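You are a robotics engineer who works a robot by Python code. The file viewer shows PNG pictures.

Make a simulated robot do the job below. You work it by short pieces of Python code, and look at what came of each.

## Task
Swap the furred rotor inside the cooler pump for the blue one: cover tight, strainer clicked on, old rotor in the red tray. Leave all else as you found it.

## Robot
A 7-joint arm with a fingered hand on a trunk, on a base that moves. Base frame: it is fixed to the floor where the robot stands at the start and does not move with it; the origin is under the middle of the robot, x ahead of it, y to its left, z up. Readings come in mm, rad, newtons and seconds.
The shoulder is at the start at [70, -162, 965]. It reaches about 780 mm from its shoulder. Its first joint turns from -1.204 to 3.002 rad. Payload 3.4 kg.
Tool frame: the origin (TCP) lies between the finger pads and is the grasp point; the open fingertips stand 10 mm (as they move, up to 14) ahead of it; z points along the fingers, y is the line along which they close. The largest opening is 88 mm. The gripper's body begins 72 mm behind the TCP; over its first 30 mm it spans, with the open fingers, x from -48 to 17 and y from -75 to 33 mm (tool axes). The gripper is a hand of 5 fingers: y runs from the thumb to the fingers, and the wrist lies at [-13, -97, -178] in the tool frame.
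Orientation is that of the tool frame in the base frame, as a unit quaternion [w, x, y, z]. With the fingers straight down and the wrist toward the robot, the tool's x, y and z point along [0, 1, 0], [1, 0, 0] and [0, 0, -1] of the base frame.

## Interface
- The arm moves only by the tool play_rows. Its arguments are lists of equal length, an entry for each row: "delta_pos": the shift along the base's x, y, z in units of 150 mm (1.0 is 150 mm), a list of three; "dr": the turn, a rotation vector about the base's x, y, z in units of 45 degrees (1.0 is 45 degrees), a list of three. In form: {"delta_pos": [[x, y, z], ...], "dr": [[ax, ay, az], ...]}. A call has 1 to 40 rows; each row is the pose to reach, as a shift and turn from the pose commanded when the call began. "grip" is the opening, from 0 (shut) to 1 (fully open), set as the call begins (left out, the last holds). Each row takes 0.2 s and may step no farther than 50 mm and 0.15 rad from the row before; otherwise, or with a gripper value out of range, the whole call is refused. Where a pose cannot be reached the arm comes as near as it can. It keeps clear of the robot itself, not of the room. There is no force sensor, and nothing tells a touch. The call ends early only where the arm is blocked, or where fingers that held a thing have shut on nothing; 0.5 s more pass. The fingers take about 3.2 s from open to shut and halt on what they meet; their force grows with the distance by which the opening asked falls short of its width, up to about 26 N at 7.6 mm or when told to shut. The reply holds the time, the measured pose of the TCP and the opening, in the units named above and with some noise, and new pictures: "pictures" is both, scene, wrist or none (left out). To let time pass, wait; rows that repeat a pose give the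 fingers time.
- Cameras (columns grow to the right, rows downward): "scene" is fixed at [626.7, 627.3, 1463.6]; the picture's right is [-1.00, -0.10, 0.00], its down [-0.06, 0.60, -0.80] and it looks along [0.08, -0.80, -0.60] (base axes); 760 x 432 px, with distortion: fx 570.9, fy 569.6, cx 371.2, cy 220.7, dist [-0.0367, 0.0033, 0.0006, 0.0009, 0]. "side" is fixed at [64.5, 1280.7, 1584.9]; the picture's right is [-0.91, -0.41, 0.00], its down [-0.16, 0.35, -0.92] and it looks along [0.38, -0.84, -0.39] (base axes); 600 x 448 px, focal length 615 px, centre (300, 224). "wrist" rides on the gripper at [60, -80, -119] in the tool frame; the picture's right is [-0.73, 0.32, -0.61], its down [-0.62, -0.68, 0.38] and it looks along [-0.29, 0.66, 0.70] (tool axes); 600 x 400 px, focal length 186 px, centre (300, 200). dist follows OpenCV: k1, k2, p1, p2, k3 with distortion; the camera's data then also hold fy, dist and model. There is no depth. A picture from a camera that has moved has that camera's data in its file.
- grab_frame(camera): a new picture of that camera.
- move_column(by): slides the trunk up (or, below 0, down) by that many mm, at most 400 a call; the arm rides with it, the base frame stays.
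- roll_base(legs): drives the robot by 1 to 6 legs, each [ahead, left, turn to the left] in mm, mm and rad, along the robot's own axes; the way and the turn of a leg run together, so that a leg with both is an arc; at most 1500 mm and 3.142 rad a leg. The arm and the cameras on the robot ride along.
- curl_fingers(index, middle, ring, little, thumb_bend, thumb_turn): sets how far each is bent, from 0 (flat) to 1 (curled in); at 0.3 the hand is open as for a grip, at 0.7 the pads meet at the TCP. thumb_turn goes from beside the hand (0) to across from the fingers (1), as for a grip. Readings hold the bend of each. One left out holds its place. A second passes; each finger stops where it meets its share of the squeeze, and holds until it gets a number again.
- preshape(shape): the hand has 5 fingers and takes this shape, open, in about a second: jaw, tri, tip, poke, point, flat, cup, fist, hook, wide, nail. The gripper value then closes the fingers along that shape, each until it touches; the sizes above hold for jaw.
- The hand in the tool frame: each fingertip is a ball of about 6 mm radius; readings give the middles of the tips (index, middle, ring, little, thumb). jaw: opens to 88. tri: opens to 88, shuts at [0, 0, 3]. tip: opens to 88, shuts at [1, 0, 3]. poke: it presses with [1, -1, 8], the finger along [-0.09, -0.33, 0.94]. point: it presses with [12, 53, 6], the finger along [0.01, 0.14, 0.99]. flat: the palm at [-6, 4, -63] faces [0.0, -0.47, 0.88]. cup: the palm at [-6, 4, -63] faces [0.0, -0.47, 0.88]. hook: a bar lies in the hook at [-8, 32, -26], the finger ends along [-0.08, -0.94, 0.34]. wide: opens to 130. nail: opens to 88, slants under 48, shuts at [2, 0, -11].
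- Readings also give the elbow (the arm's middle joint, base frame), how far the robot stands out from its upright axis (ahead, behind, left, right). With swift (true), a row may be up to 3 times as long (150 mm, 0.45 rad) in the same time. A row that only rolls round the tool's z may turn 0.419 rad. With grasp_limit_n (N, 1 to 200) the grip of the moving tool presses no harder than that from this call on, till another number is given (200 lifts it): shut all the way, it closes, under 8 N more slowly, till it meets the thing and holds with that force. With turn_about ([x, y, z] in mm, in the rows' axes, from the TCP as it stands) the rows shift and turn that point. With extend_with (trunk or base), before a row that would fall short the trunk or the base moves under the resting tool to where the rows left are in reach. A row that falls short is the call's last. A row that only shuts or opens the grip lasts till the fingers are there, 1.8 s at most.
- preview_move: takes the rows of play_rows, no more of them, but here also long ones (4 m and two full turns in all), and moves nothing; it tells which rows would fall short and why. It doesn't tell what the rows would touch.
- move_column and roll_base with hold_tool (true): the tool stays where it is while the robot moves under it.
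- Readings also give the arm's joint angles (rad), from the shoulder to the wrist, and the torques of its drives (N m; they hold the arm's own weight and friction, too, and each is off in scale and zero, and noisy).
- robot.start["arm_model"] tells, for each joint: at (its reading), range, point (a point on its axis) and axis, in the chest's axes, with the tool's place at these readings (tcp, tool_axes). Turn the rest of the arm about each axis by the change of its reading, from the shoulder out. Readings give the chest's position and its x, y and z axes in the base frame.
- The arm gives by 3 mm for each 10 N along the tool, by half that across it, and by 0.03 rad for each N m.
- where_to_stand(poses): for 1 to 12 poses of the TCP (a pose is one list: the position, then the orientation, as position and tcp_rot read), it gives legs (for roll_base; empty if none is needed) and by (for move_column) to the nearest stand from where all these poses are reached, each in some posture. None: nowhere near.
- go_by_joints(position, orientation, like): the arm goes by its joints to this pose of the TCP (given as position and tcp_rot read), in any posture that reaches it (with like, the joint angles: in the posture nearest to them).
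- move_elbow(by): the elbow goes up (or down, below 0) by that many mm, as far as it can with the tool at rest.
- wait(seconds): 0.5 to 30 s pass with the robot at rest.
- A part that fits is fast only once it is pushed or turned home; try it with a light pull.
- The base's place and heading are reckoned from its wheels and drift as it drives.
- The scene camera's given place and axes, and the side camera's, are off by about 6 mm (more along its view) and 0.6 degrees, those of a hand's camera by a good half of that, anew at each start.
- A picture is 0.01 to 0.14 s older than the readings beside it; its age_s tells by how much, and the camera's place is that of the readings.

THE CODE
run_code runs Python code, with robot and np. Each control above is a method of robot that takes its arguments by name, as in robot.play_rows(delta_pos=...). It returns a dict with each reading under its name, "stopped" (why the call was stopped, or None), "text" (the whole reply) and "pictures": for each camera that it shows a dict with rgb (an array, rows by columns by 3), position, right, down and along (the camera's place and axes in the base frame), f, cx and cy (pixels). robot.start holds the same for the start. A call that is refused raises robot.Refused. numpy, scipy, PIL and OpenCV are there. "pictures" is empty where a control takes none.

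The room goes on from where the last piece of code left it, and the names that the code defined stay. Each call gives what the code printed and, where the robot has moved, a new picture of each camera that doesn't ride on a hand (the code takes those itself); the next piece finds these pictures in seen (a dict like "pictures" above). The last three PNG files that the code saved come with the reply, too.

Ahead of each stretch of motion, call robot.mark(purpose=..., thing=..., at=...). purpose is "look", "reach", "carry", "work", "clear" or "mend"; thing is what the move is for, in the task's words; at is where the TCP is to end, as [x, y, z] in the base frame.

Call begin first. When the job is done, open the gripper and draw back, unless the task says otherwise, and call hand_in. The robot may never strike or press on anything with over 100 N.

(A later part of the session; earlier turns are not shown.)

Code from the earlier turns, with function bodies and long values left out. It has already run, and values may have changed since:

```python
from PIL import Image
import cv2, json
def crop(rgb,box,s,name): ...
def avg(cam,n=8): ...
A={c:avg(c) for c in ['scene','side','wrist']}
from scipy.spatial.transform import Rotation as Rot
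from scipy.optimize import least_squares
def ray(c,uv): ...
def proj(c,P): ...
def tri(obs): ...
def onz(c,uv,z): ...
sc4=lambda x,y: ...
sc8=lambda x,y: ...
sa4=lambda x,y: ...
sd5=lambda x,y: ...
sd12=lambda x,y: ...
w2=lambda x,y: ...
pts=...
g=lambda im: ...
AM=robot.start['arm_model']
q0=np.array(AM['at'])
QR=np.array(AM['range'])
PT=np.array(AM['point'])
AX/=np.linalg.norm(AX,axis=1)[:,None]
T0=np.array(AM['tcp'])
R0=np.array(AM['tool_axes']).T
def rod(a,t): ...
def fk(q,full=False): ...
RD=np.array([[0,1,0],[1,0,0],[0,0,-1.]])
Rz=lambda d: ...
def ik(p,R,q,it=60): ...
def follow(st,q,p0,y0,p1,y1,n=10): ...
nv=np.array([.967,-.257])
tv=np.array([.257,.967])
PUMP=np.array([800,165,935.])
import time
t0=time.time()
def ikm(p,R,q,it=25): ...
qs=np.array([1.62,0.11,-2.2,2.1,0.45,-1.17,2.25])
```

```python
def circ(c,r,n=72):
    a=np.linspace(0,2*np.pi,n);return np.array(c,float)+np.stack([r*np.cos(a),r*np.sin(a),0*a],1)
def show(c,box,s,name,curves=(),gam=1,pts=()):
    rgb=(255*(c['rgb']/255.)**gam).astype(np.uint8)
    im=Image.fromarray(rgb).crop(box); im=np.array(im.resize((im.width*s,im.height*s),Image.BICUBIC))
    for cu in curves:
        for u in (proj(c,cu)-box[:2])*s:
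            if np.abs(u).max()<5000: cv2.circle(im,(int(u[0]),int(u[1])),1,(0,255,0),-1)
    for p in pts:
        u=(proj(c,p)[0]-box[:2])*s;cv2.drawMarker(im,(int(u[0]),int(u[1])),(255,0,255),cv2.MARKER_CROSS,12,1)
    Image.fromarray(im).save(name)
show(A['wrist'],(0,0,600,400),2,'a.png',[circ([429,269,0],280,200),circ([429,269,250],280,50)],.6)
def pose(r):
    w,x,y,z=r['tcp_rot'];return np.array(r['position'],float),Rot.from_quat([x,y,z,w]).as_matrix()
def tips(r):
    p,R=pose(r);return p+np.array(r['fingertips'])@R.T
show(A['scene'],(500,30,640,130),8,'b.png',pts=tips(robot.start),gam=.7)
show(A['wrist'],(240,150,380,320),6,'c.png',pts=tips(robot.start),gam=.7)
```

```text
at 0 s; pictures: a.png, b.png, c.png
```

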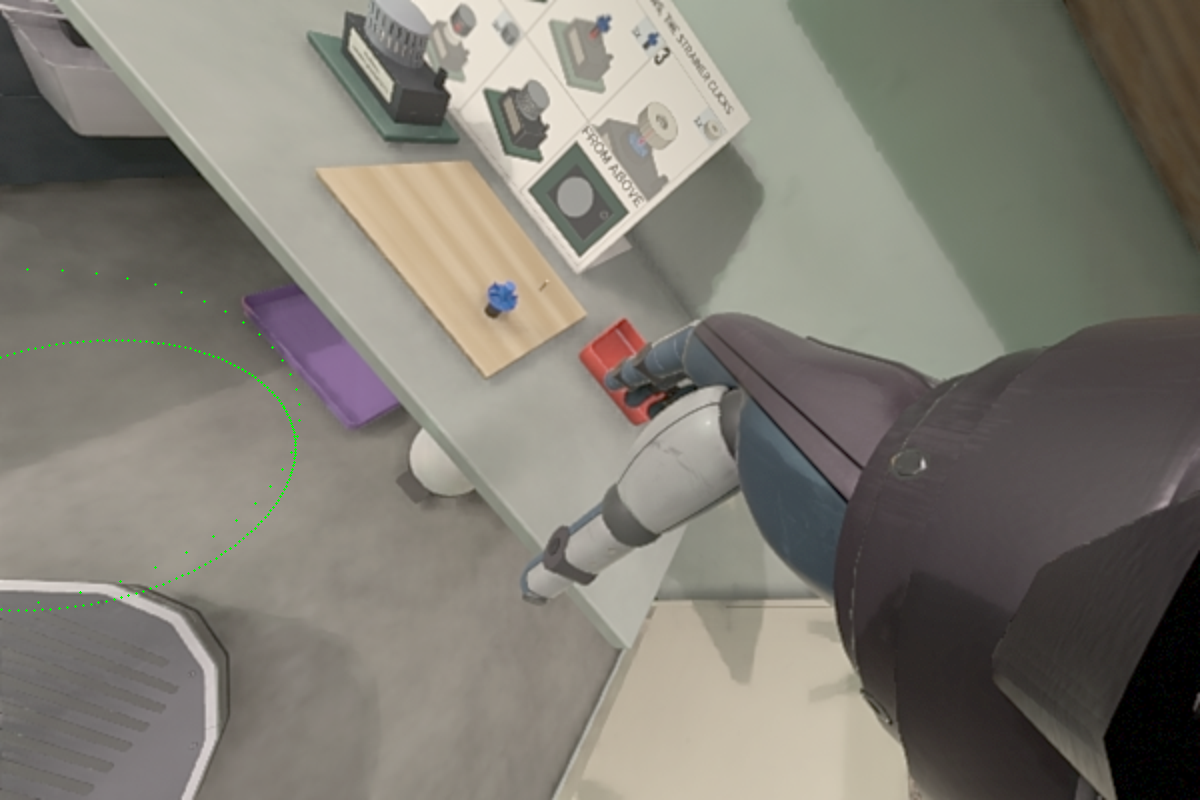

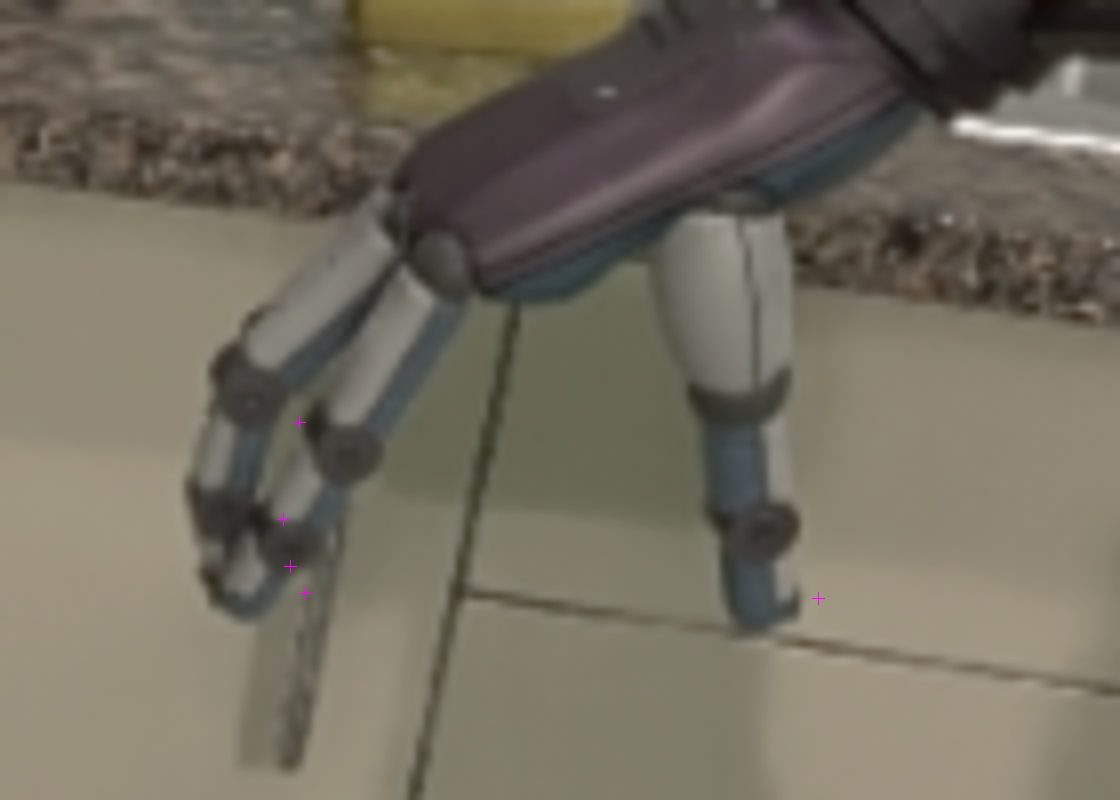

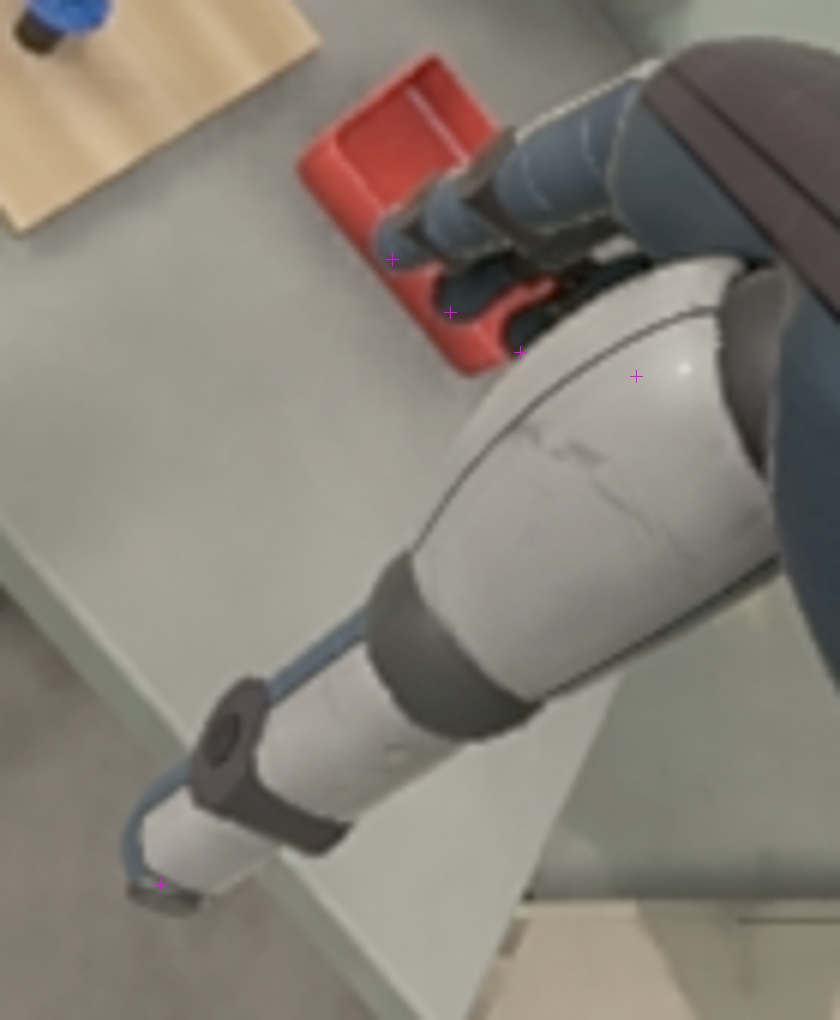

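```python
def st(r,keys=('stopped','time_s','position','tcp_rot','grip_width','fingertips','joint angles','joint torques','elbow','chest position','robot x, y, heading')):
    print('; '.join(f"{k}: {np.array(r[k]).tolist()}" for k in keys if k in r))
robot.mark(purpose='reach',thing='strainer of the cooler pump',at=[777,-25,1080])
r=robot.move_column(by=380,hold_tool=True);st(r)
if r['stopped'] is None and abs(r['position'][2]-1080)<15 and r['chest position'][2]>1320:
    r=robot.roll_base(legs=[[401,314,-0.206]]);print(r['text'])
W1=robot.grab_frame(camera='wrist');print(W1.keys(),W1['text'])
crop(W1['pictures']['wrist']['rgb'],(0,0,600,400),2,'a.png')
```

```text
stopped: None; time_s: 6.0; position: [400.2, -215.0, 1079.6]; tcp_rot: [-0.001, 0.707, 0.707, 0.001]; grip_width: 87.7; fingertips: [[5.1, 48.5, 2.6], [-9.4, 49.3, 3.6], [-22.9, 49.5, -0.2], [-35.4, 47.2, -15.7], [-0.1, -50.1, 0.9]]; joint angles: [2.063, 1.124, -2.559, 2.431, 0.532, -1.002, 1.674]; joint torques: [7.44, -3.43, 3.2, 0.43, -0.35, -0.02, 0.06]; elbow: [212.4, -432.5, 1390.7]; chest position: [0.7, -3.3, 1342.4]; robot x, y, heading: [-2.0, 0.3, -0.003]
time_s: 9.2
position: [767.8, -20.0, 1081.7]
tcp_rot: [0.0, 0.777, 0.63, 0.002]
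grip_width: 87.7
shape: jaw
bend: [0.3, 0.3, 0.3, 0.3, 0.3, 0.97]
fingertips: [[5.1, 48.5, 2.6], [-9.4, 49.3, 3.6], [-22.9, 49.5, -0.2], [-35.4, 47.2, -15.7], [-0.1, -50.1, 0.9]]
joint angles: [2.065, 1.127, -2.56, 2.431, 0.534, -1.002, 1.672]
joint torques: [6.56, -4.26, 3.61, 0.46, -0.41, -0.05, 0.11]
elbow: [540.9, -194.9, 1387.7]
trunk travel left (down, up): [-829.0, 111.0]
robot x, y, heading: [422.6, 270.8, -0.209]
stands out: [463.0, 261.0, 261.0, 510.0]
chest position: [420.2, 269.5, 1342.3]
chest axes: [[0.9785, -0.2064, 0.0007], [0.2064, 0.9785, 0.0028], [-0.0013, -0.0025, 1.0]]
dict_keys(['stopped', 'text', 'taken', 'pictures']) taken
at 9 s; pictures: scene, side, a.png
```

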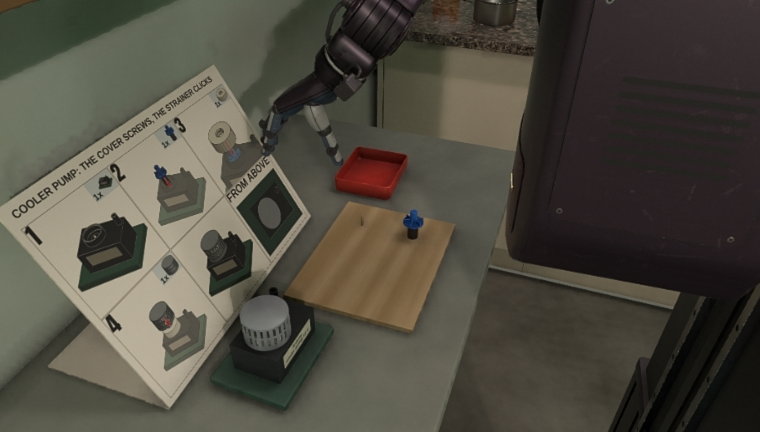

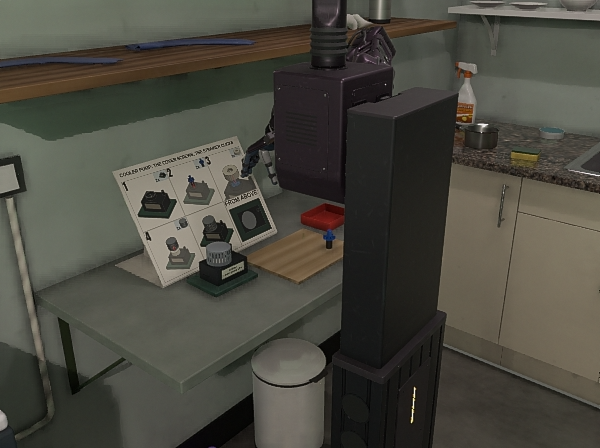

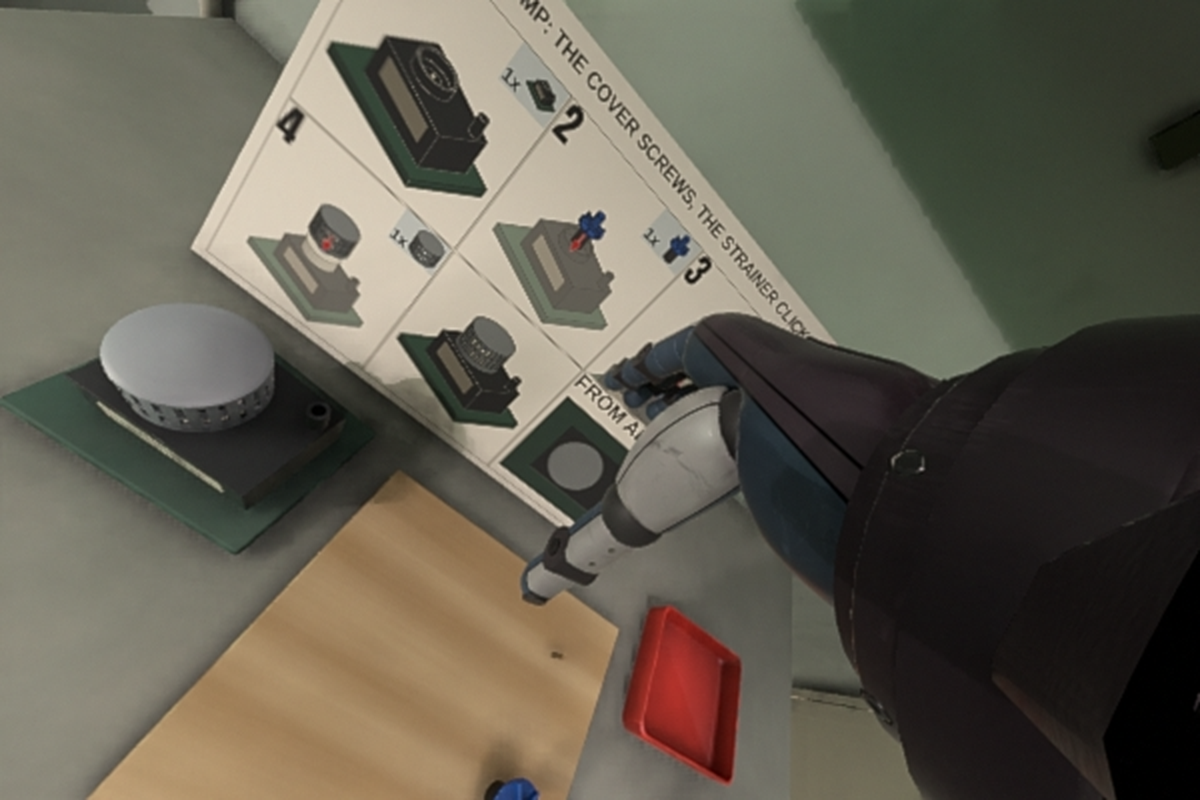

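```python
R1=r;W1=W1['pictures']['wrist'];S1=dict(seen)
print({a:b for a,b in W1.items() if a!='rgb'})
print({a:b for a,b in seen['scene'].items() if a!='rgb'})
for rr,c in((robot.start,A['wrist']),(R1,W1)):
    p,R=pose(rr);print(R.T@(c['position']-p),R.T@c['right'],R.T@c['down'],R.T@c['along'])
show(W1,(0,110,220,290),6,'a.png',gam=.6)
show(S1['scene'],(240,90,380,190),8,'b.png',pts=tips(R1),gam=.7)
show(W1,(220,270,400,400),7,'c.png',gam=.7)
```

```text
{'position': array([ 701.8,   53.7, 1199.9]), 'right': array([ 0.1644, -0.7791,  0.6049]), 'down': array([-0.7941, -0.4683, -0.3873]), 'along': array([ 0.585 , -0.4168, -0.6957]), 'f': 185.5, 'cx': 300.0, 'cy': 200.0, 'age_s': 0.074}
{'position': array([ 626.7,  627.3, 1463.6]), 'right': array([-0.9952, -0.0979,  0.    ]), 'down': array([-0.0589,  0.5981, -0.7992]), 'along': array([ 0.0783, -0.7954, -0.601 ]), 'f': 570.9, 'cx': 371.2, 'cy': 220.7, 'fy': 569.6, 'dist': array([-0.0367,  0.0033,  0.0006,  0.0009,  0.    ]), 'model': 'radial', 'age_s': 0.092}
[  58.83894488  -79.2        -119.73403261] [-0.72417744  0.3217     -0.60995103] [-0.6244835  -0.6812      0.38213496] [-0.29256489  0.6576      0.69417516]
[  58.83344803  -79.51071782 -118.21844672] [-0.7264126   0.32341411 -0.60634662] [-0.62352384 -0.68112473  0.38365103] [-0.28904218  0.6567658   0.6964618 ]
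at 9 s; pictures: a.png, b.png, c.png
```

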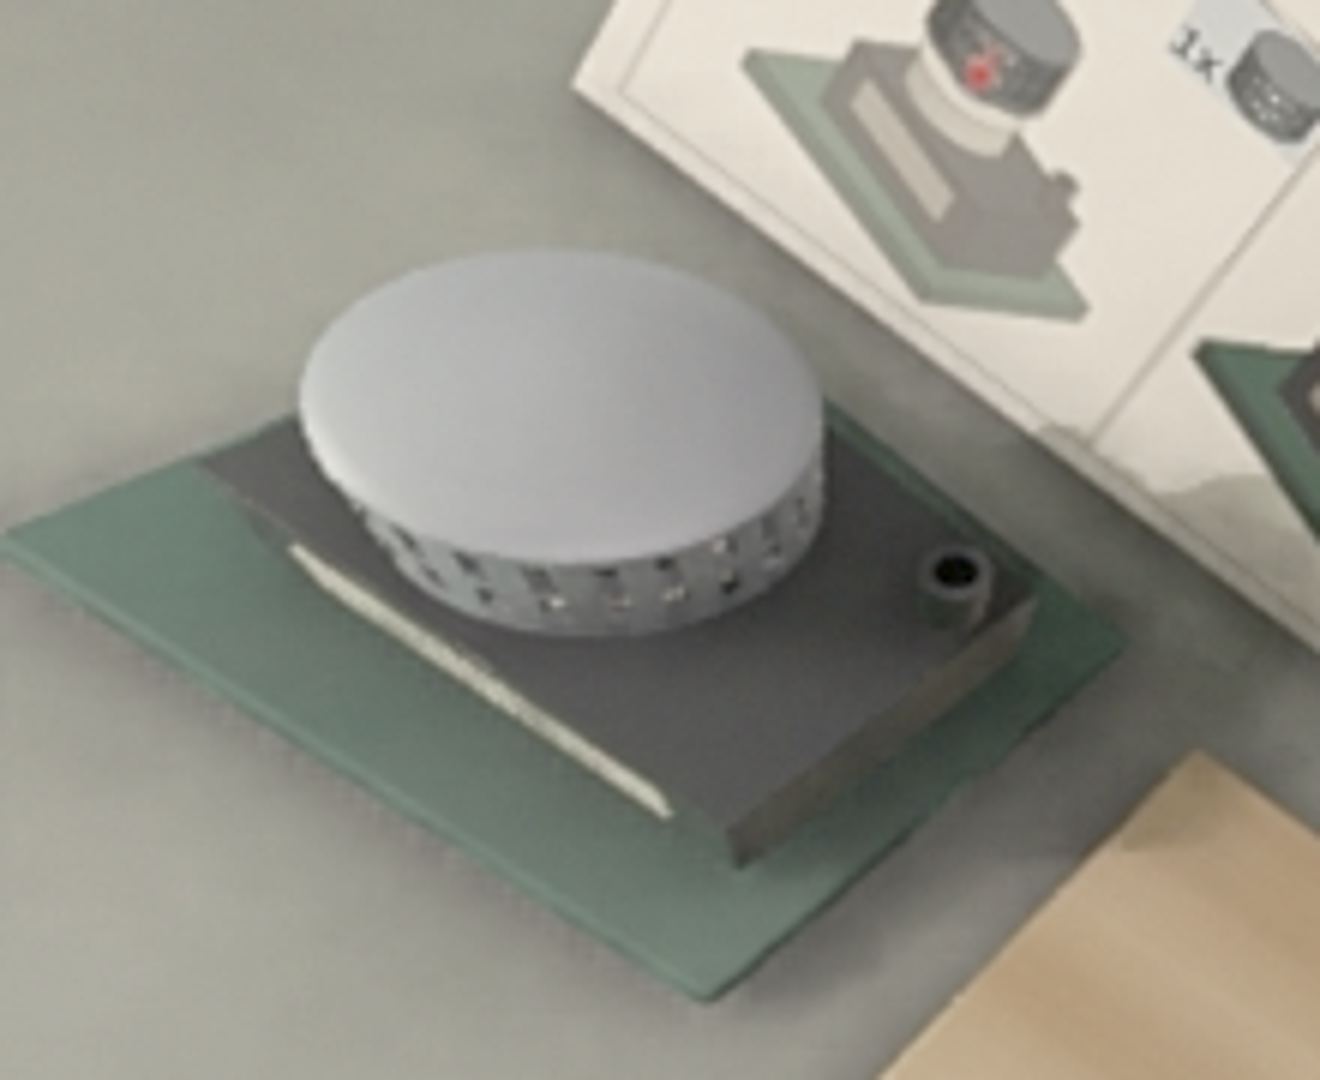

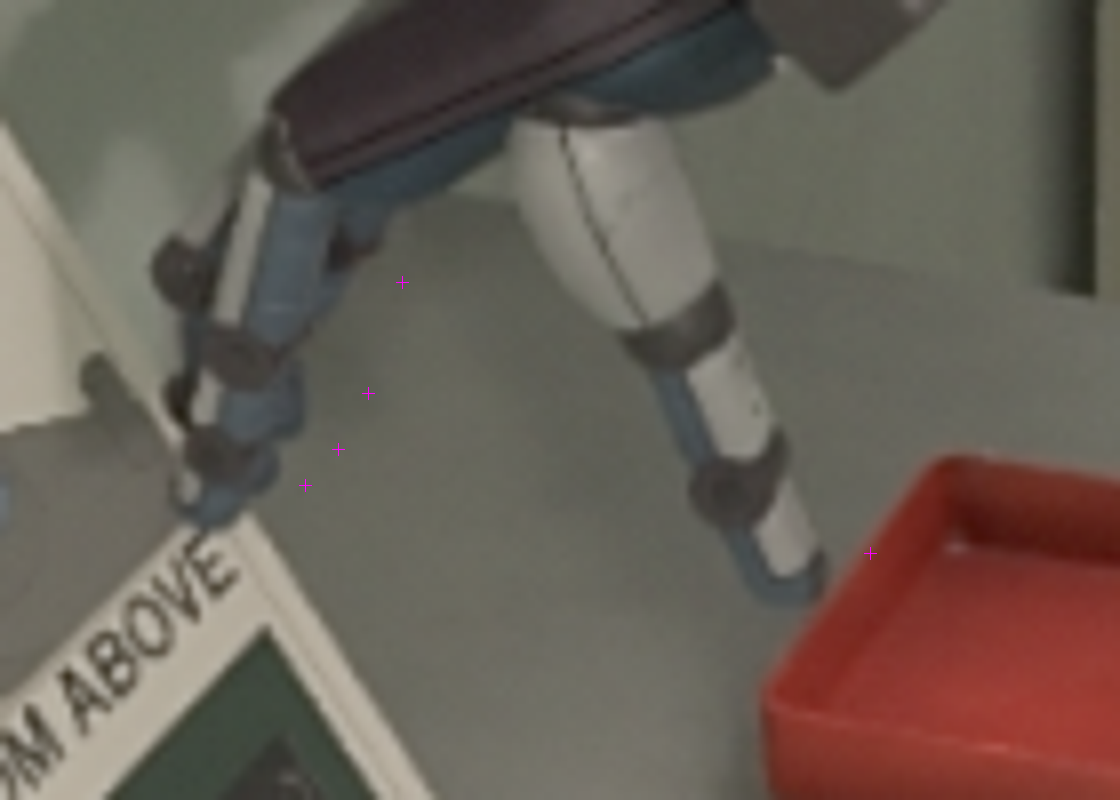

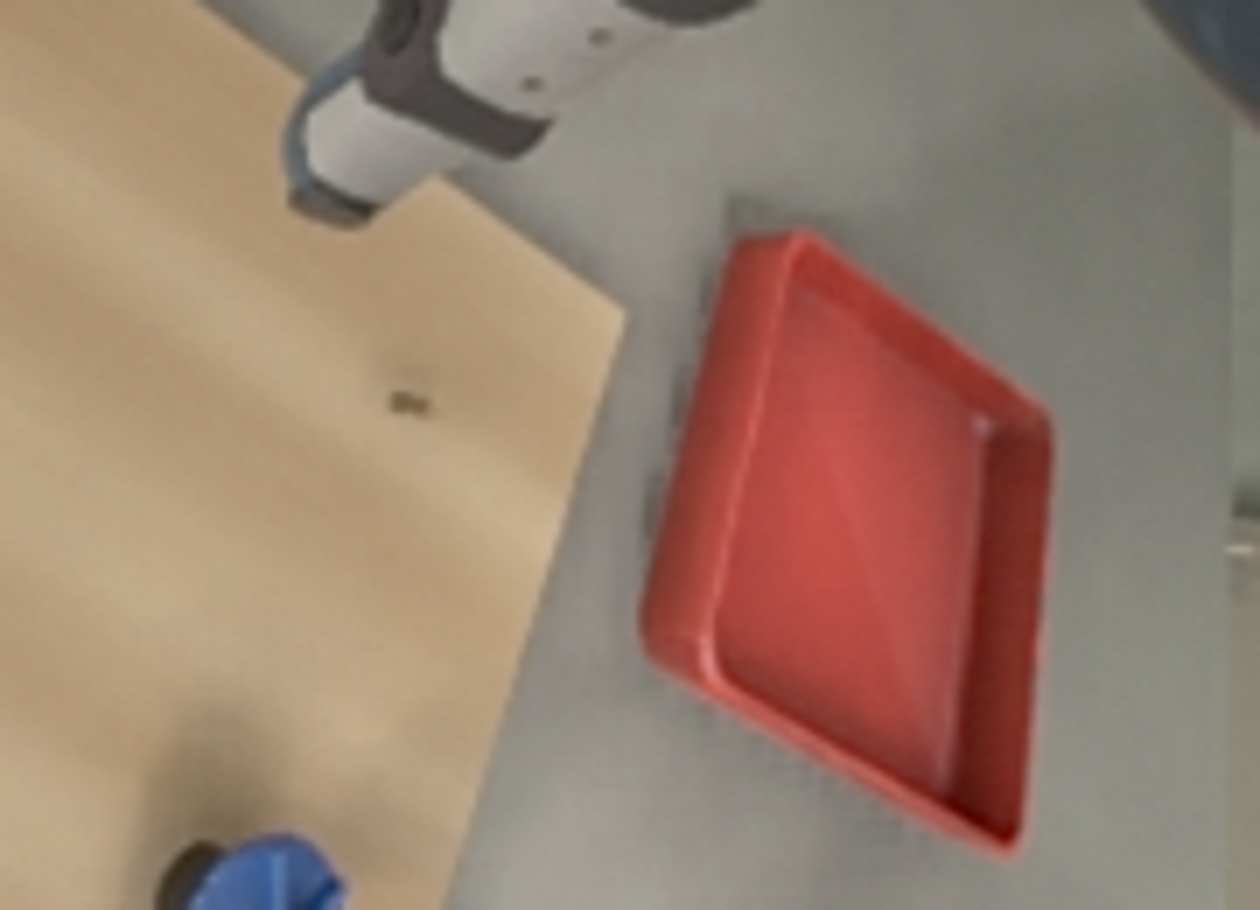

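```python
V={'scene':A['scene'],'side':A['side'],'w0':A['wrist'],'w1':W1}
OBS=[]
for k,v in pts.items():
    if k in('tray4','str_top','tab_c'):continue
    for c,u in zip(['scene','side','w0'],v):
        if u is not None: OBS.append((c,k,u,.7))
wa=lambda x,y:(x/6,110+y/6);wc=lambda x,y:(220+x/7,270+y/7)
for k,u in {'sheet_bl':wa(573,84),'b_far_l':wa(1198,749),'outlet':wa(956,572),'body_near_l':wa(194,461),'body_near_r':wa(727,830),'base_near_r':wa(706,996),'base_near_l':wa(-4,545),'b_far_r':wc(628,314),'pin_bot':wc(396,403),'pin_top':wc(432,408),'tray1':wc(803,228),'tray2':wc(1055,415),'tray3':wc(1018,858)}.items(): OBS.append(('w1',k,u,.7))
# fixed points (known in base frame): fingertips
FIX=[('scene',tips(R1)[4],(240+785/8,90+572/8),1.),('scene',tips(R1)[0],(240+212/8,90+500/8),1.)]
MT=np.array([59.3,-79.6,-119.]);MR=np.array([[-0.7253,0.3226,-0.6081],[-0.624,-0.6812,0.3829],[-0.2908,0.6572,0.6953]])
V['wt']=dict(position=MT,right=MR[0],down=MR[1],along=MR[2],f=185.5,cx=300.,cy=200.)
ft=np.array(R1['fingertips'])
FIX+=[('wt',ft[0],(240+402/6,150+240/6),1.2),('wt',ft[1],(240+461/6,150+295/6),1.2),('wt',ft[4],(240+165/6,150+858/6),1.5)]
CIR=[] # (view,name,uv,sigma): points on horizontal circles
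for u in [(300,400),(345,310),(450,260),(550,249),(680,272),(780,335),(822,420),(790,490),(700,545),(580,564),(450,543),(350,485)]: CIR.append(('w1','str',wa(*u),1.))
for u in [(320,325),(360,232),(450,175),(550,158),(650,185),(708,270),(680,350),(590,418),(480,441),(380,412)]: CIR.append(('scene','str',sc8(*u),1.))
C0={'str':np.array([800,165,955,31.])}
def adj(c,d):
    M=np.array([c['right'],c['down'],c['along']]);M2=Rot.from_rotvec(d[3:]/1000).as_matrix().T@M
    o=dict(c);o.update(position=c['position']+M.T@d[:3],right=M2[0],down=M2[1],along=M2[2]);return o
def cres(c,ci,uvs):
    P=np.array([onz(c,u,ci[2]) for u in uvs]);d=P[:,:2]-ci[:2];d/=np.linalg.norm(d,axis=1)[:,None]
    Q=np.c_[ci[:2]+d*ci[3],np.full(len(d),ci[2])];T=np.c_[-d[:,1],d[:,0],0*d[:,0]]
    a=proj(c,Q);t=proj(c,Q+.1*T)-a;t/=np.linalg.norm(t,axis=1)[:,None];e=np.array(uvs)-a
    return e[:,0]*t[:,1]-e[:,1]*t[:,0]
LEVEL=[['b_far_r','b_near_r','b_near_l','b_far_l','pin_bot'],['body_near_l','body_near_r','body_far_l']]
def BA(verbose=True):
    global VC,PP,CC,DM
    vs=[v for v in V if v!='wt'];names=sorted({o[1] for o in OBS});cn=list(C0)
    P0=[tri([(V[c],u) for c,k,u,s in OBS if k==n])[0] for n in names]
    x0=np.r_[np.zeros(6+6*len(vs)),np.ravel(P0),np.ravel([C0[k] for k in cn])]
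    def un(x):
        dm=x[:6];cs={'wt':adj(V['wt'],dm)}
        for i,v in enumerate(vs): cs[v]=adj(V[v],x[6+6*i:12+6*i]+(dm if v[0]=='w' else 0))
        j=6+6*len(vs);return cs,dict(zip(names,x[j:j+3*len(names)].reshape(-1,3))),dict(zip(cn,x[j+3*len(names):].reshape(-1,4)))
    def f(x):
        cs,P,C=un(x);R=[x[:6]/[3,3,3,5,5,5]]
        for i,v in enumerate(vs): R.append(x[6+6*i:12+6*i]/([12,12,15,14,14,14] if v[0]=='s' else [8,8,8,8,8,8] if v=='w0' else [.5,.5,.5,2,2,2]))
        for v in vs:
            o=[a for a in OBS if a[0]==v]
            if o:R.append(((proj(cs[v],np.array([P[a[1]] for a in o]))-[a[2] for a in o])/np.array([a[3] for a in o])[:,None]).ravel())
            for k in cn:
                o=[a for a in CIR if a[0]==v and a[1]==k]
                if o:R.append(cres(cs[v],C[k],[a[2] for a in o])/[a[3] for a in o])
        for v,p,u,s in FIX:R.append((proj(cs[v],p)[0]-u)/s)
        for L in LEVEL:
            z=np.array([P[k][2] for k in L]);R.append((z-z.mean())/.4)
        R.append([(cs['w0']['position'][2]-adj(V['w0'],x[:6])['position'][2])/1.])
        return np.concatenate(R)
    s=least_squares(f,x0,loss='soft_l1');VC,PP,CC=un(s.x);DM=s.x[:6]
    if verbose:
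        print('rms',np.sqrt(np.mean(s.fun**2)),'mount',DM.round(1))
        for i,v in enumerate(vs):print(v,s.x[6+6*i:12+6*i].round(1))
        for k in PP:
            if k[0]!='_':print(k,PP[k].round(1))
        for k in CC:print(k,CC[k].round(1))
BA()
```

```text
rms 0.4274056373403845 mount [ 0.6  2.4 -0.6 -1.6 -1.7  0.2]
scene [ 7.6 -2.6 10.2 -0.   6.5  9.3]
side [ 8.2  0.4 11.3 -8.2 -3.5  7. ]
w0 [-2.9  2.6 -4.5  2.8 -0.1  1.7]
w1 [ 0.   0.1 -0.  -0.4  0.   0. ]
b_far_l [803.3  27.5 869.6]
b_far_r [ 735.7 -219.   869.6]
b_near_l [613.   79.9 869.5]
b_near_r [ 546.2 -166.4  869.6]
base_far_l [864.2 184.4 872. ]
base_near_l [760.7 217.4 872.9]
base_near_r [720.4  87.7 873.5]
body_far_l [835.3 169.5 918.9]
body_near_l [772.2 187.2 919. ]
body_near_r [744.   96.1 918.9]
outlet [796.8  88.3 938.3]
pin_bot [ 704.9 -150.4  869.7]
pin_top [ 704.8 -149.3  890.2]
rotor_bot [ 618.8 -126.3  870.2]
rotor_top [ 618.2 -127.9  920.3]
sheet_bl [901.5 228.4 865.6]
sheet_br [ 797.1 -173.6  868. ]
sheet_tr [ 939.3 -210.1 1124.2]
tray1 [ 766.7 -265.3  889.7]
tray2 [ 738.4 -389.3  886.5]
tray3 [ 635.  -359.9  890.1]
str [793.5 144.  955.7  29.3]
at 9 s; pictures: none, as the robot has not moved
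```

```python
Pc,Rc=pose(R1)
Rc=Rz(np.degrees(-0.2065))@RD
LOG=[]
def yaw_of(R): M=R@RD.T;return np.degrees(np.arctan2(M[1,0],M[0,0]))
Yc=yaw_of(Rc)
def plan(wps,v=35,w=7.5,blend=25,minrows=2):
    # wps: list of (x,y,z,yaw); corners rounded, eased ends
    Q=[np.r_[Pc,Yc]]+[np.array(a,float) for a in wps];D=[Q[0]]
    for i in range(1,len(Q)-1):
        a,b,c=Q[i-1:i+2];la=np.linalg.norm((b-a)[:3])+1e-9;lc=np.linalg.norm((c-b)[:3])+1e-9
        p=b+(a-b)*min(.5,blend/la);q=b+(c-b)*min(.5,blend/lc)
        D+=[(1-s)**2*p+2*s*(1-s)*b+s*s*q for s in np.linspace(0,1,12)]
    D=np.array(D+[Q[-1]]);d=np.diff(D,axis=0)
    L=np.r_[0,np.cumsum(np.maximum(np.linalg.norm(d[:,:3],axis=1)/v,np.abs(d[:,3])/w)+1e-9)]
    n=max(minrows,int(np.ceil(L[-1]+1.8)));sp=np.minimum(1,np.minimum(np.arange(1,n+1),np.arange(n,0,-1))*.37)
    s=np.cumsum(sp)/sp.sum()*L[-1]
    return np.stack([np.interp(s,L,D[:,j]) for j in range(4)],1)
def rows(T): return dict(delta_pos=((T[:,:3]-Pc)/150).tolist(),dr=[[0,0,(y-Yc)/45] for y in T[:,3]])
def play(T,**kw):
    global Pc,Yc,r
    T=np.array(T,float);r=robot.play_rows(**rows(T),**kw)
    Pc=T[-1,:3].copy();Yc=T[-1,3];p,R=pose(r);LOG.append((Pc.copy(),Yc,r))
    st(r);print('  err',(p-Pc).round(1),'rot err mrad',(1000*Rot.from_matrix(R@(Rz(Yc)@RD).T).as_rotvec()).round(0),'rows',len(T))
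    if r['stopped']:print(r['text'])
    return r
def go(wps,v=35,w=7.5,blend=25,minrows=2,**kw): return play(plan(wps,v,w,blend,minrows),**kw)
def wr(): return robot.grab_frame(camera='wrist')['pictures']['wrist']
T=plan([(793.5,144,1030,20),(793.5,144,990,20)],blend=80)
pv=robot.preview_move(**rows(T));print(pv['text'])
T2=np.array([(793.5,144,1030,-15),(793.5,144,935,-15)]+[(793.5,144,935,y) for y in range(0,300,15)],float)
print(robot.preview_move(**rows(T2))['text'])
```

```text
every row is in reach
fingertips at the last pose, as now bent (base frame): [[839.0, 167.0, 987.0], [845.0, 154.0, 986.0], [849.0, 141.0, 989.0], [852.0, 128.0, 1005.0], [748.0, 128.0, 988.0]]
every row is in reach
fingertips at the last pose, as now bent (base frame): [[812.0, 99.0, 932.0], [799.0, 95.0, 931.0], [785.0, 91.0, 934.0], [772.0, 90.0, 950.0], [782.0, 194.0, 933.0]]
at 9 s; pictures: scene, side
```

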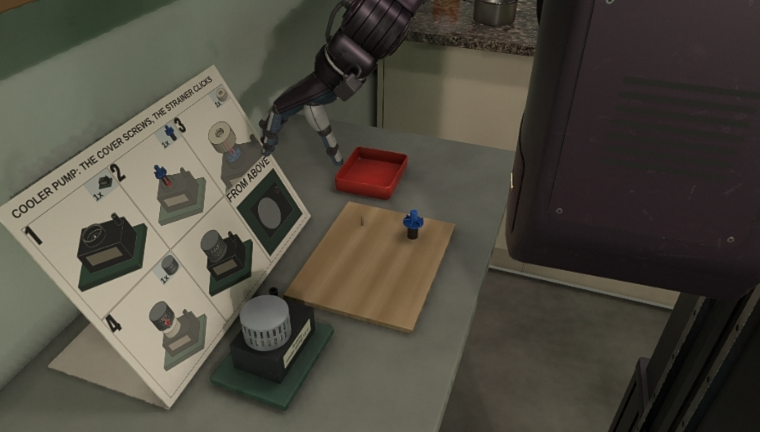

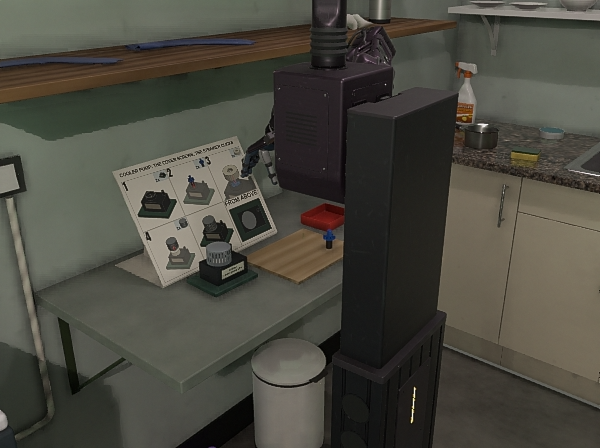

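```python
robot.mark(purpose='reach',thing='strainer',at=[793.5,144,943])
r=robot.preshape(shape='tri');st(r)
r=play(T,pictures='wrist');R2=r
W2=wr();V['w2']=W2
show(adj(W2,DM),(0,0,600,400),2,'a.png',[circ(CC['str'][:3],CC['str'][3])],.7,pts=list(PP.values()))
show(adj(W2,DM),(110,170,350,380),6,'b.png',gam=.6)
```

```text
stopped: None; time_s: 10.1; position: [768.2, -19.4, 1080.6]; tcp_rot: [0.0, 0.777, 0.63, 0.001]; grip_width: 86.2; fingertips: [[7.2, 48.9, 1.7], [-7.2, 50.3, 3.0], [-21.6, -6.0, -44.9], [-29.2, -6.7, -47.8], [-0.1, -50.1, 0.9]]; joint angles: [2.065, 1.126, -2.559, 2.431, 0.534, -1.004, 1.672]; joint torques: [7.42, -4.08, 3.29, 0.36, -0.38, 0.04, 0.07]; elbow: [540.9, -194.9, 1387.7]; chest position: [422.6, 272.4, 1342.6]; robot x, y, heading: [422.6, 270.9, -0.209]
stopped: None; time_s: 12.9; position: [795.8, 146.1, 991.1]; tcp_rot: [0.002, 0.575, 0.818, 0.001]; grip_width: 86.2; fingertips: [[7.2, 48.9, 1.7], [-7.2, 50.3, 3.0], [-21.1, -6.4, -47.1], [-30.7, -7.3, -51.8], [-0.1, -50.1, 0.9]]; joint angles: [1.436, 0.693, -2.154, 2.236, 0.309, -0.974, 1.513]; joint torques: [10.08, -0.45, 3.29, 1.2, -0.28, 0.16, 0.05]; elbow: [662.6, -126.1, 1292.1]; chest position: [422.2, 273.2, 1340.1]; robot x, y, heading: [422.6, 270.9, -0.209]
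  err [2.3 2.1 1.1] rot err mrad [-1. -4. -4.] rows 8
at 13 s; pictures: scene, side, a.png, b.png
```

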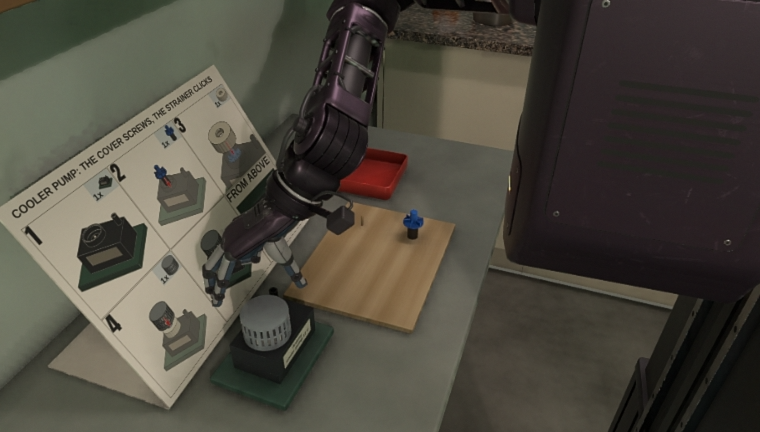

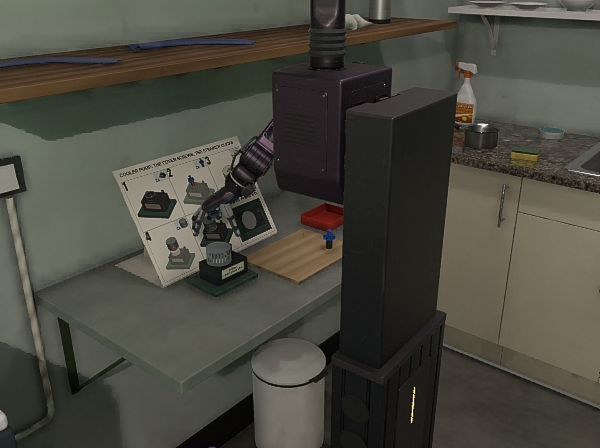

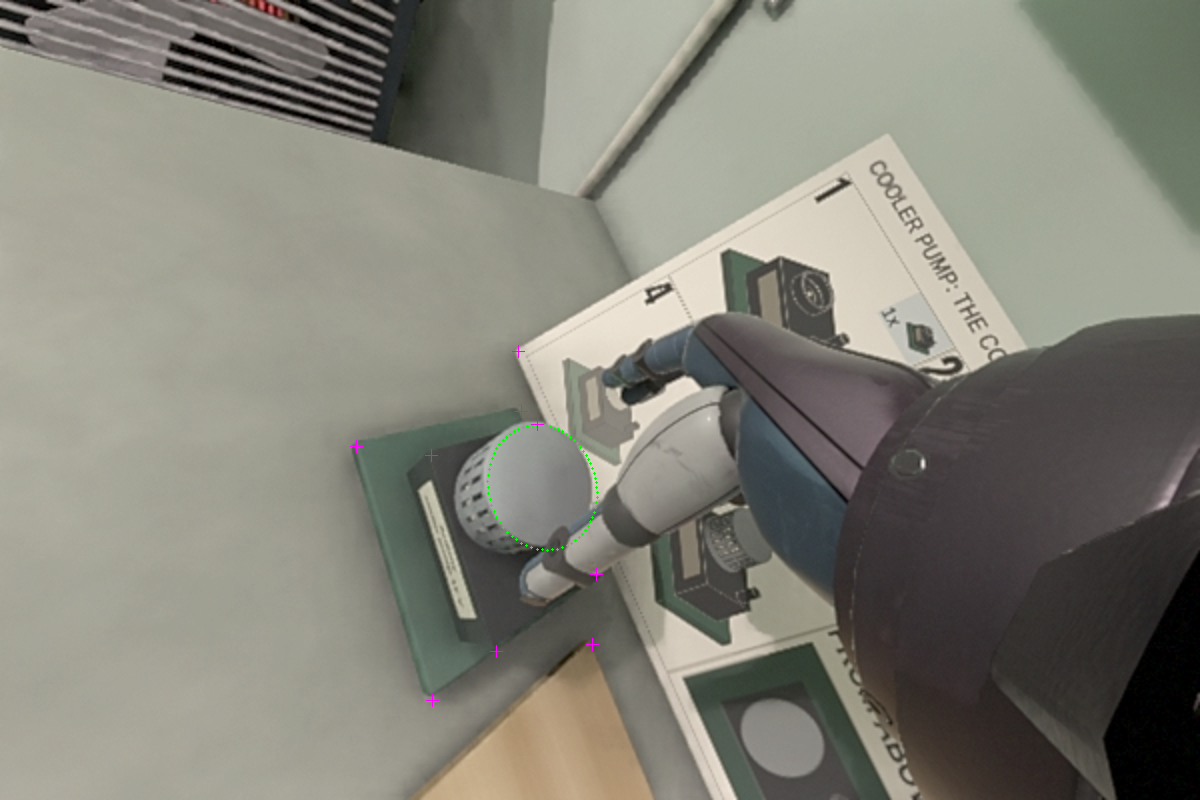

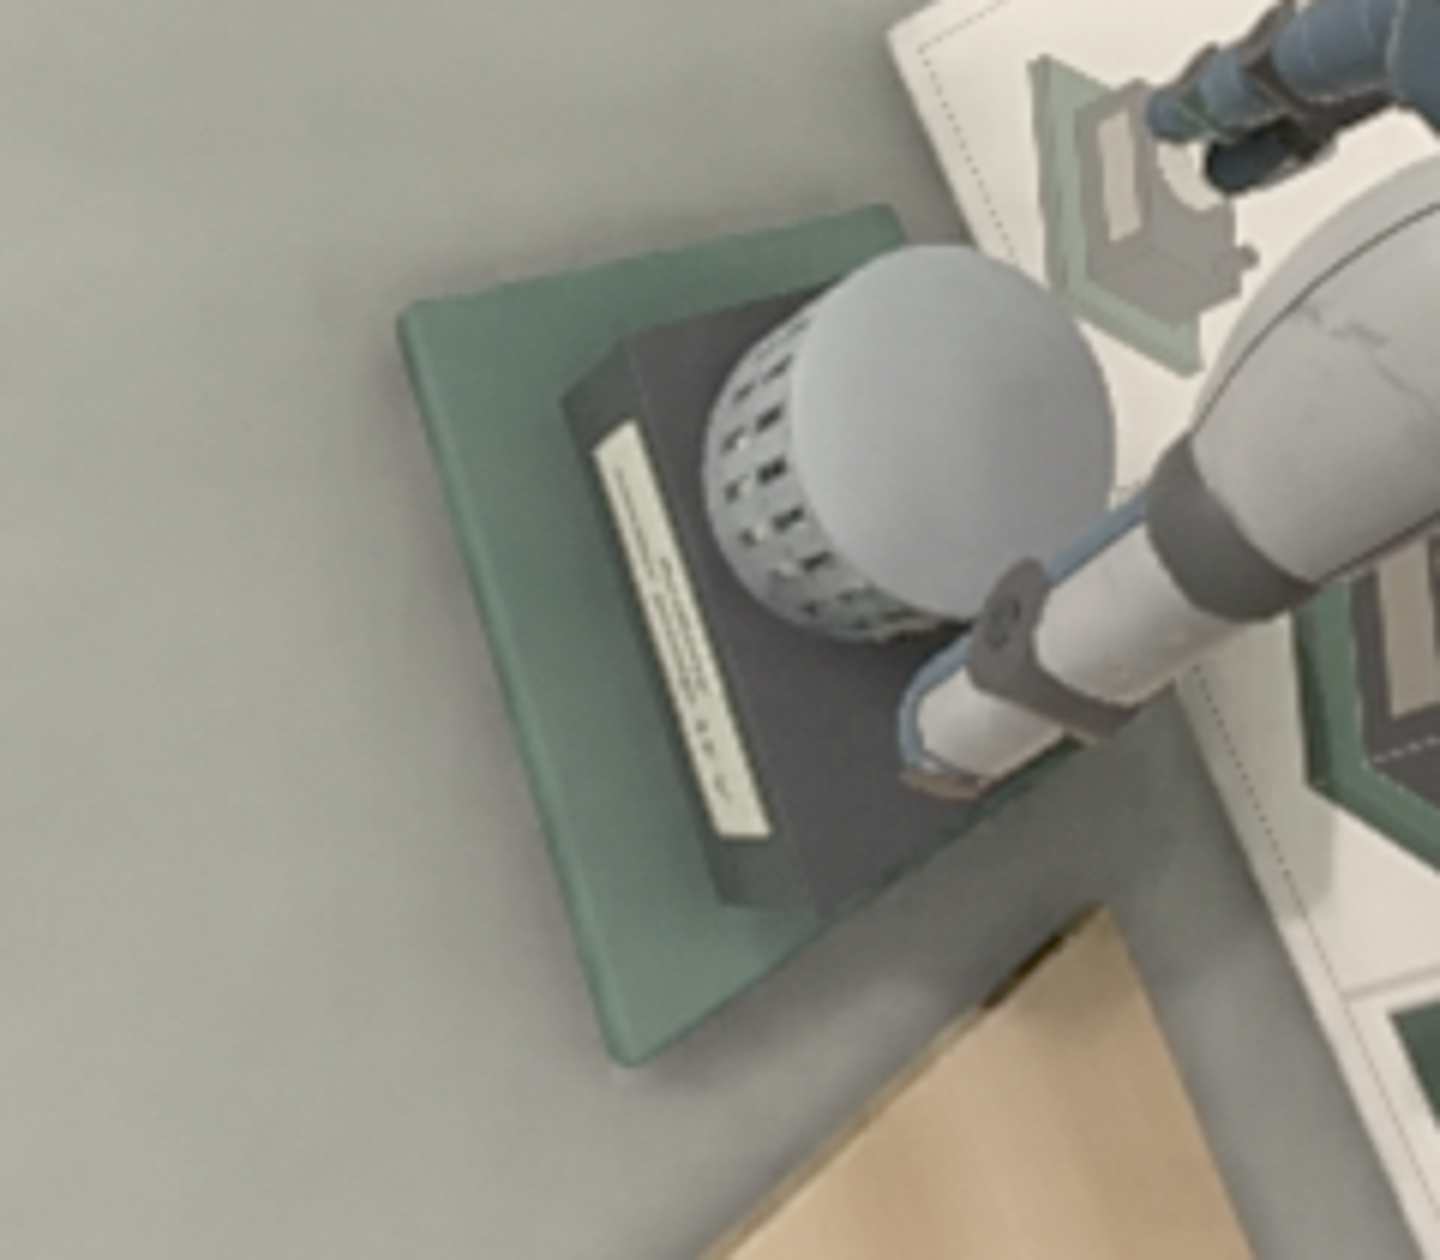

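```python
wb=lambda x,y:(110+x/6,170+y/6)
for k,u in {'sheet_bl':wb(887,36),'b_far_l':wb(1109,903),'body_near_l':wb(626,338),'body_near_r':wb(819,915)}.items(): OBS.append(('w2',k,u,.5))
OBS=[o for o in OBS if not o[1].startswith('base_')]
for v,fn,L in (('scene',sc8,[(665,655),(683,750),(880,348),(889,436)]),('w1',wa,[(288,543),(325,585),(645,785),(672,818)]),('w2',wb,[(634,420),(591,452),(771,836),(718,836)]),('side',sd12,[(502,487),(505,603),(770,370),(772,470)])):
    for k,u in zip(['ltl','lbl','ltr','lbr'],L):OBS.append((v,k,fn(*u),.4 if v in('w2','scene') else 1.))
for u in [(815,332),(865,268),(935,244),(1020,268),(1085,340),(1114,430),(1103,520),(940,611),(860,565),(805,480),(796,400)]: CIR.append(('w2','str',wb(*u),.8))
def samp(c,P,gray=True):
    u=(proj(c,P.reshape(-1,3))-.5).astype(np.float32).reshape(*P.shape[:2],2)
    im=c['rgb'].astype(np.float32);im=im.mean(2) if gray else im
    return cv2.remap(im,u[...,0],u[...,1],cv2.INTER_CUBIC,borderValue=0)
o_=PP['sheet_bl'].copy();ex=PP['sheet_br']-o_;Lx=np.linalg.norm(ex);ex/=Lx;ey=PP['sheet_tr']-PP['sheet_br'];ey-=ex*(ey@ex);Ly=np.linalg.norm(ey);ey/=Ly
gx,gy=np.meshgrid(np.arange(int(Lx)),np.arange(int(Ly)));SG=o_+gx[...,None]*ex+gy[...,None]*ey
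REFC=VC['scene'];REF=cv2.GaussianBlur(samp(REFC,SG),(0,0),1.3)
mk=np.zeros(REF.shape,np.uint8);mk[24:-24,24:-24]=1
FE=cv2.goodFeaturesToTrack(REF,60,.03,16,mask=mk,blockSize=11)[:,0].astype(int)
def sheet_match(v,c,thr=.96):
    I=cv2.GaussianBlur(samp(c,SG),(0,0),1.3);n=0;h=14;m=9
    for i,(x,y) in enumerate(FE):
        t=REF[y-h:y+h+1,x-h:x+h+1];M=cv2.matchTemplate(I[y-h-m:y+h+m+1,x-h-m:x+h+m+1],t,cv2.TM_CCOEFF_NORMED)
        b,a=np.unravel_index(M.argmax(),M.shape)
        if M.max()<thr or not(0<a<2*m and 0<b<2*m):continue
        g=np.array([M[b,a+1]-M[b,a-1],M[b+1,a]-M[b-1,a]])/2;xy=(M[b+1,a+1]+M[b-1,a-1]-M[b+1,a-1]-M[b-1,a+1])/4
        H=np.array([[M[b,a+1]+M[b,a-1]-2*M[b,a],xy],[xy,M[b+1,a]+M[b-1,a]-2*M[b,a]]]);d=-np.linalg.solve(H,g)
        if np.abs(d).max()>1.2:continue
        k='_s%d'%i
        if not any(o[1]==k for o in OBS):OBS.append(('scene',k,tuple(proj(REFC,SG[y,x])[0]),.3))
        OBS.append((v,k,tuple(proj(c,o_+(x+a-m+d[0])*ex+(y+b-m+d[1])*ey)[0]),.3));n+=1
    print(v,n,'matches')
for v in('w0','w1','side'):sheet_match(v,VC[v])
sheet_match('w2',adj(W2,DM))
t0=time.time();BA();print(time.time()-t0)
def fx(name): 
    c=dict(VC[name]);c['rgb']=robot.grab_frame(camera=name)['pictures'][name]['rgb'];return c
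S2=fx('scene');D2=fx('side')
show(S2,(190,240,330,360),8,'a.png',pts=tips(R2),gam=.7,curves=[circ(CC['str'][:3],CC['str'][3])])
show(D2,(180,200,260,280),12,'b.png',pts=tips(R2),gam=.7,curves=[circ(CC['str'][:3],CC['str'][3])])
show(VC['w2'],(220,160,360,320),7,'c.png',pts=tips(R2),gam=.7,curves=[circ(CC['str'][:3],CC['str'][3])])
```

```text
w0 41 matches
w1 46 matches
side 49 matches
w2 12 matches
rms 0.3407251440439922 mount [ 0.4  2.3 -3.3 -0.9  0.7  0.9]
scene [5.9 1.7 4.5 4.2 9.3 8. ]
side [ 3.8  4.8  0.6 -5.8 -0.5  3. ]
w0 [-2.5  4.2 -5.1  0.5 -2.9 -0. ]
w1 [-0.   0.   0.1 -0.7 -0.5  0.1]
w2 [ 0.1  0.1 -0.2  0.5  1.6  0.1]
b_far_l [803.3  28.5 868.6]
b_far_r [ 734.9 -220.4  868.6]
b_near_l [611.7  81.2 868.5]
b_near_r [ 544.2 -167.3  868.7]
body_far_l [835.4 171.7 917.5]
body_near_l [772.1 189.6 917.6]
body_near_r [743.9  98.  917.5]
lbl [767.1 177.5 887.7]
lbr [746.2 110.4 888.4]
ltl [768.  177.4 910.3]
ltr [746.4 111.  911.3]
outlet [796.9  89.7 937. ]
pin_bot [ 703.9 -151.1  868.7]
pin_top [ 703.8 -149.8  889.6]
rotor_bot [ 617.3 -126.6  869.5]
rotor_top [ 616.8 -128.1  919.9]
sheet_bl [902.1 230.5 863.6]
sheet_br [ 796.6 -174.3  867.1]
sheet_tr [ 940.6 -210.8 1124.6]
tray1 [ 765.9 -266.6  889.4]
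tray2 [ 737.2 -390.7  887.1]
tray3 [ 633.4 -360.9  890.8]
str [793.8 146.2 954.7  29.5]
9.489843368530273
at 13 s; pictures: a.png, b.png, c.png
```

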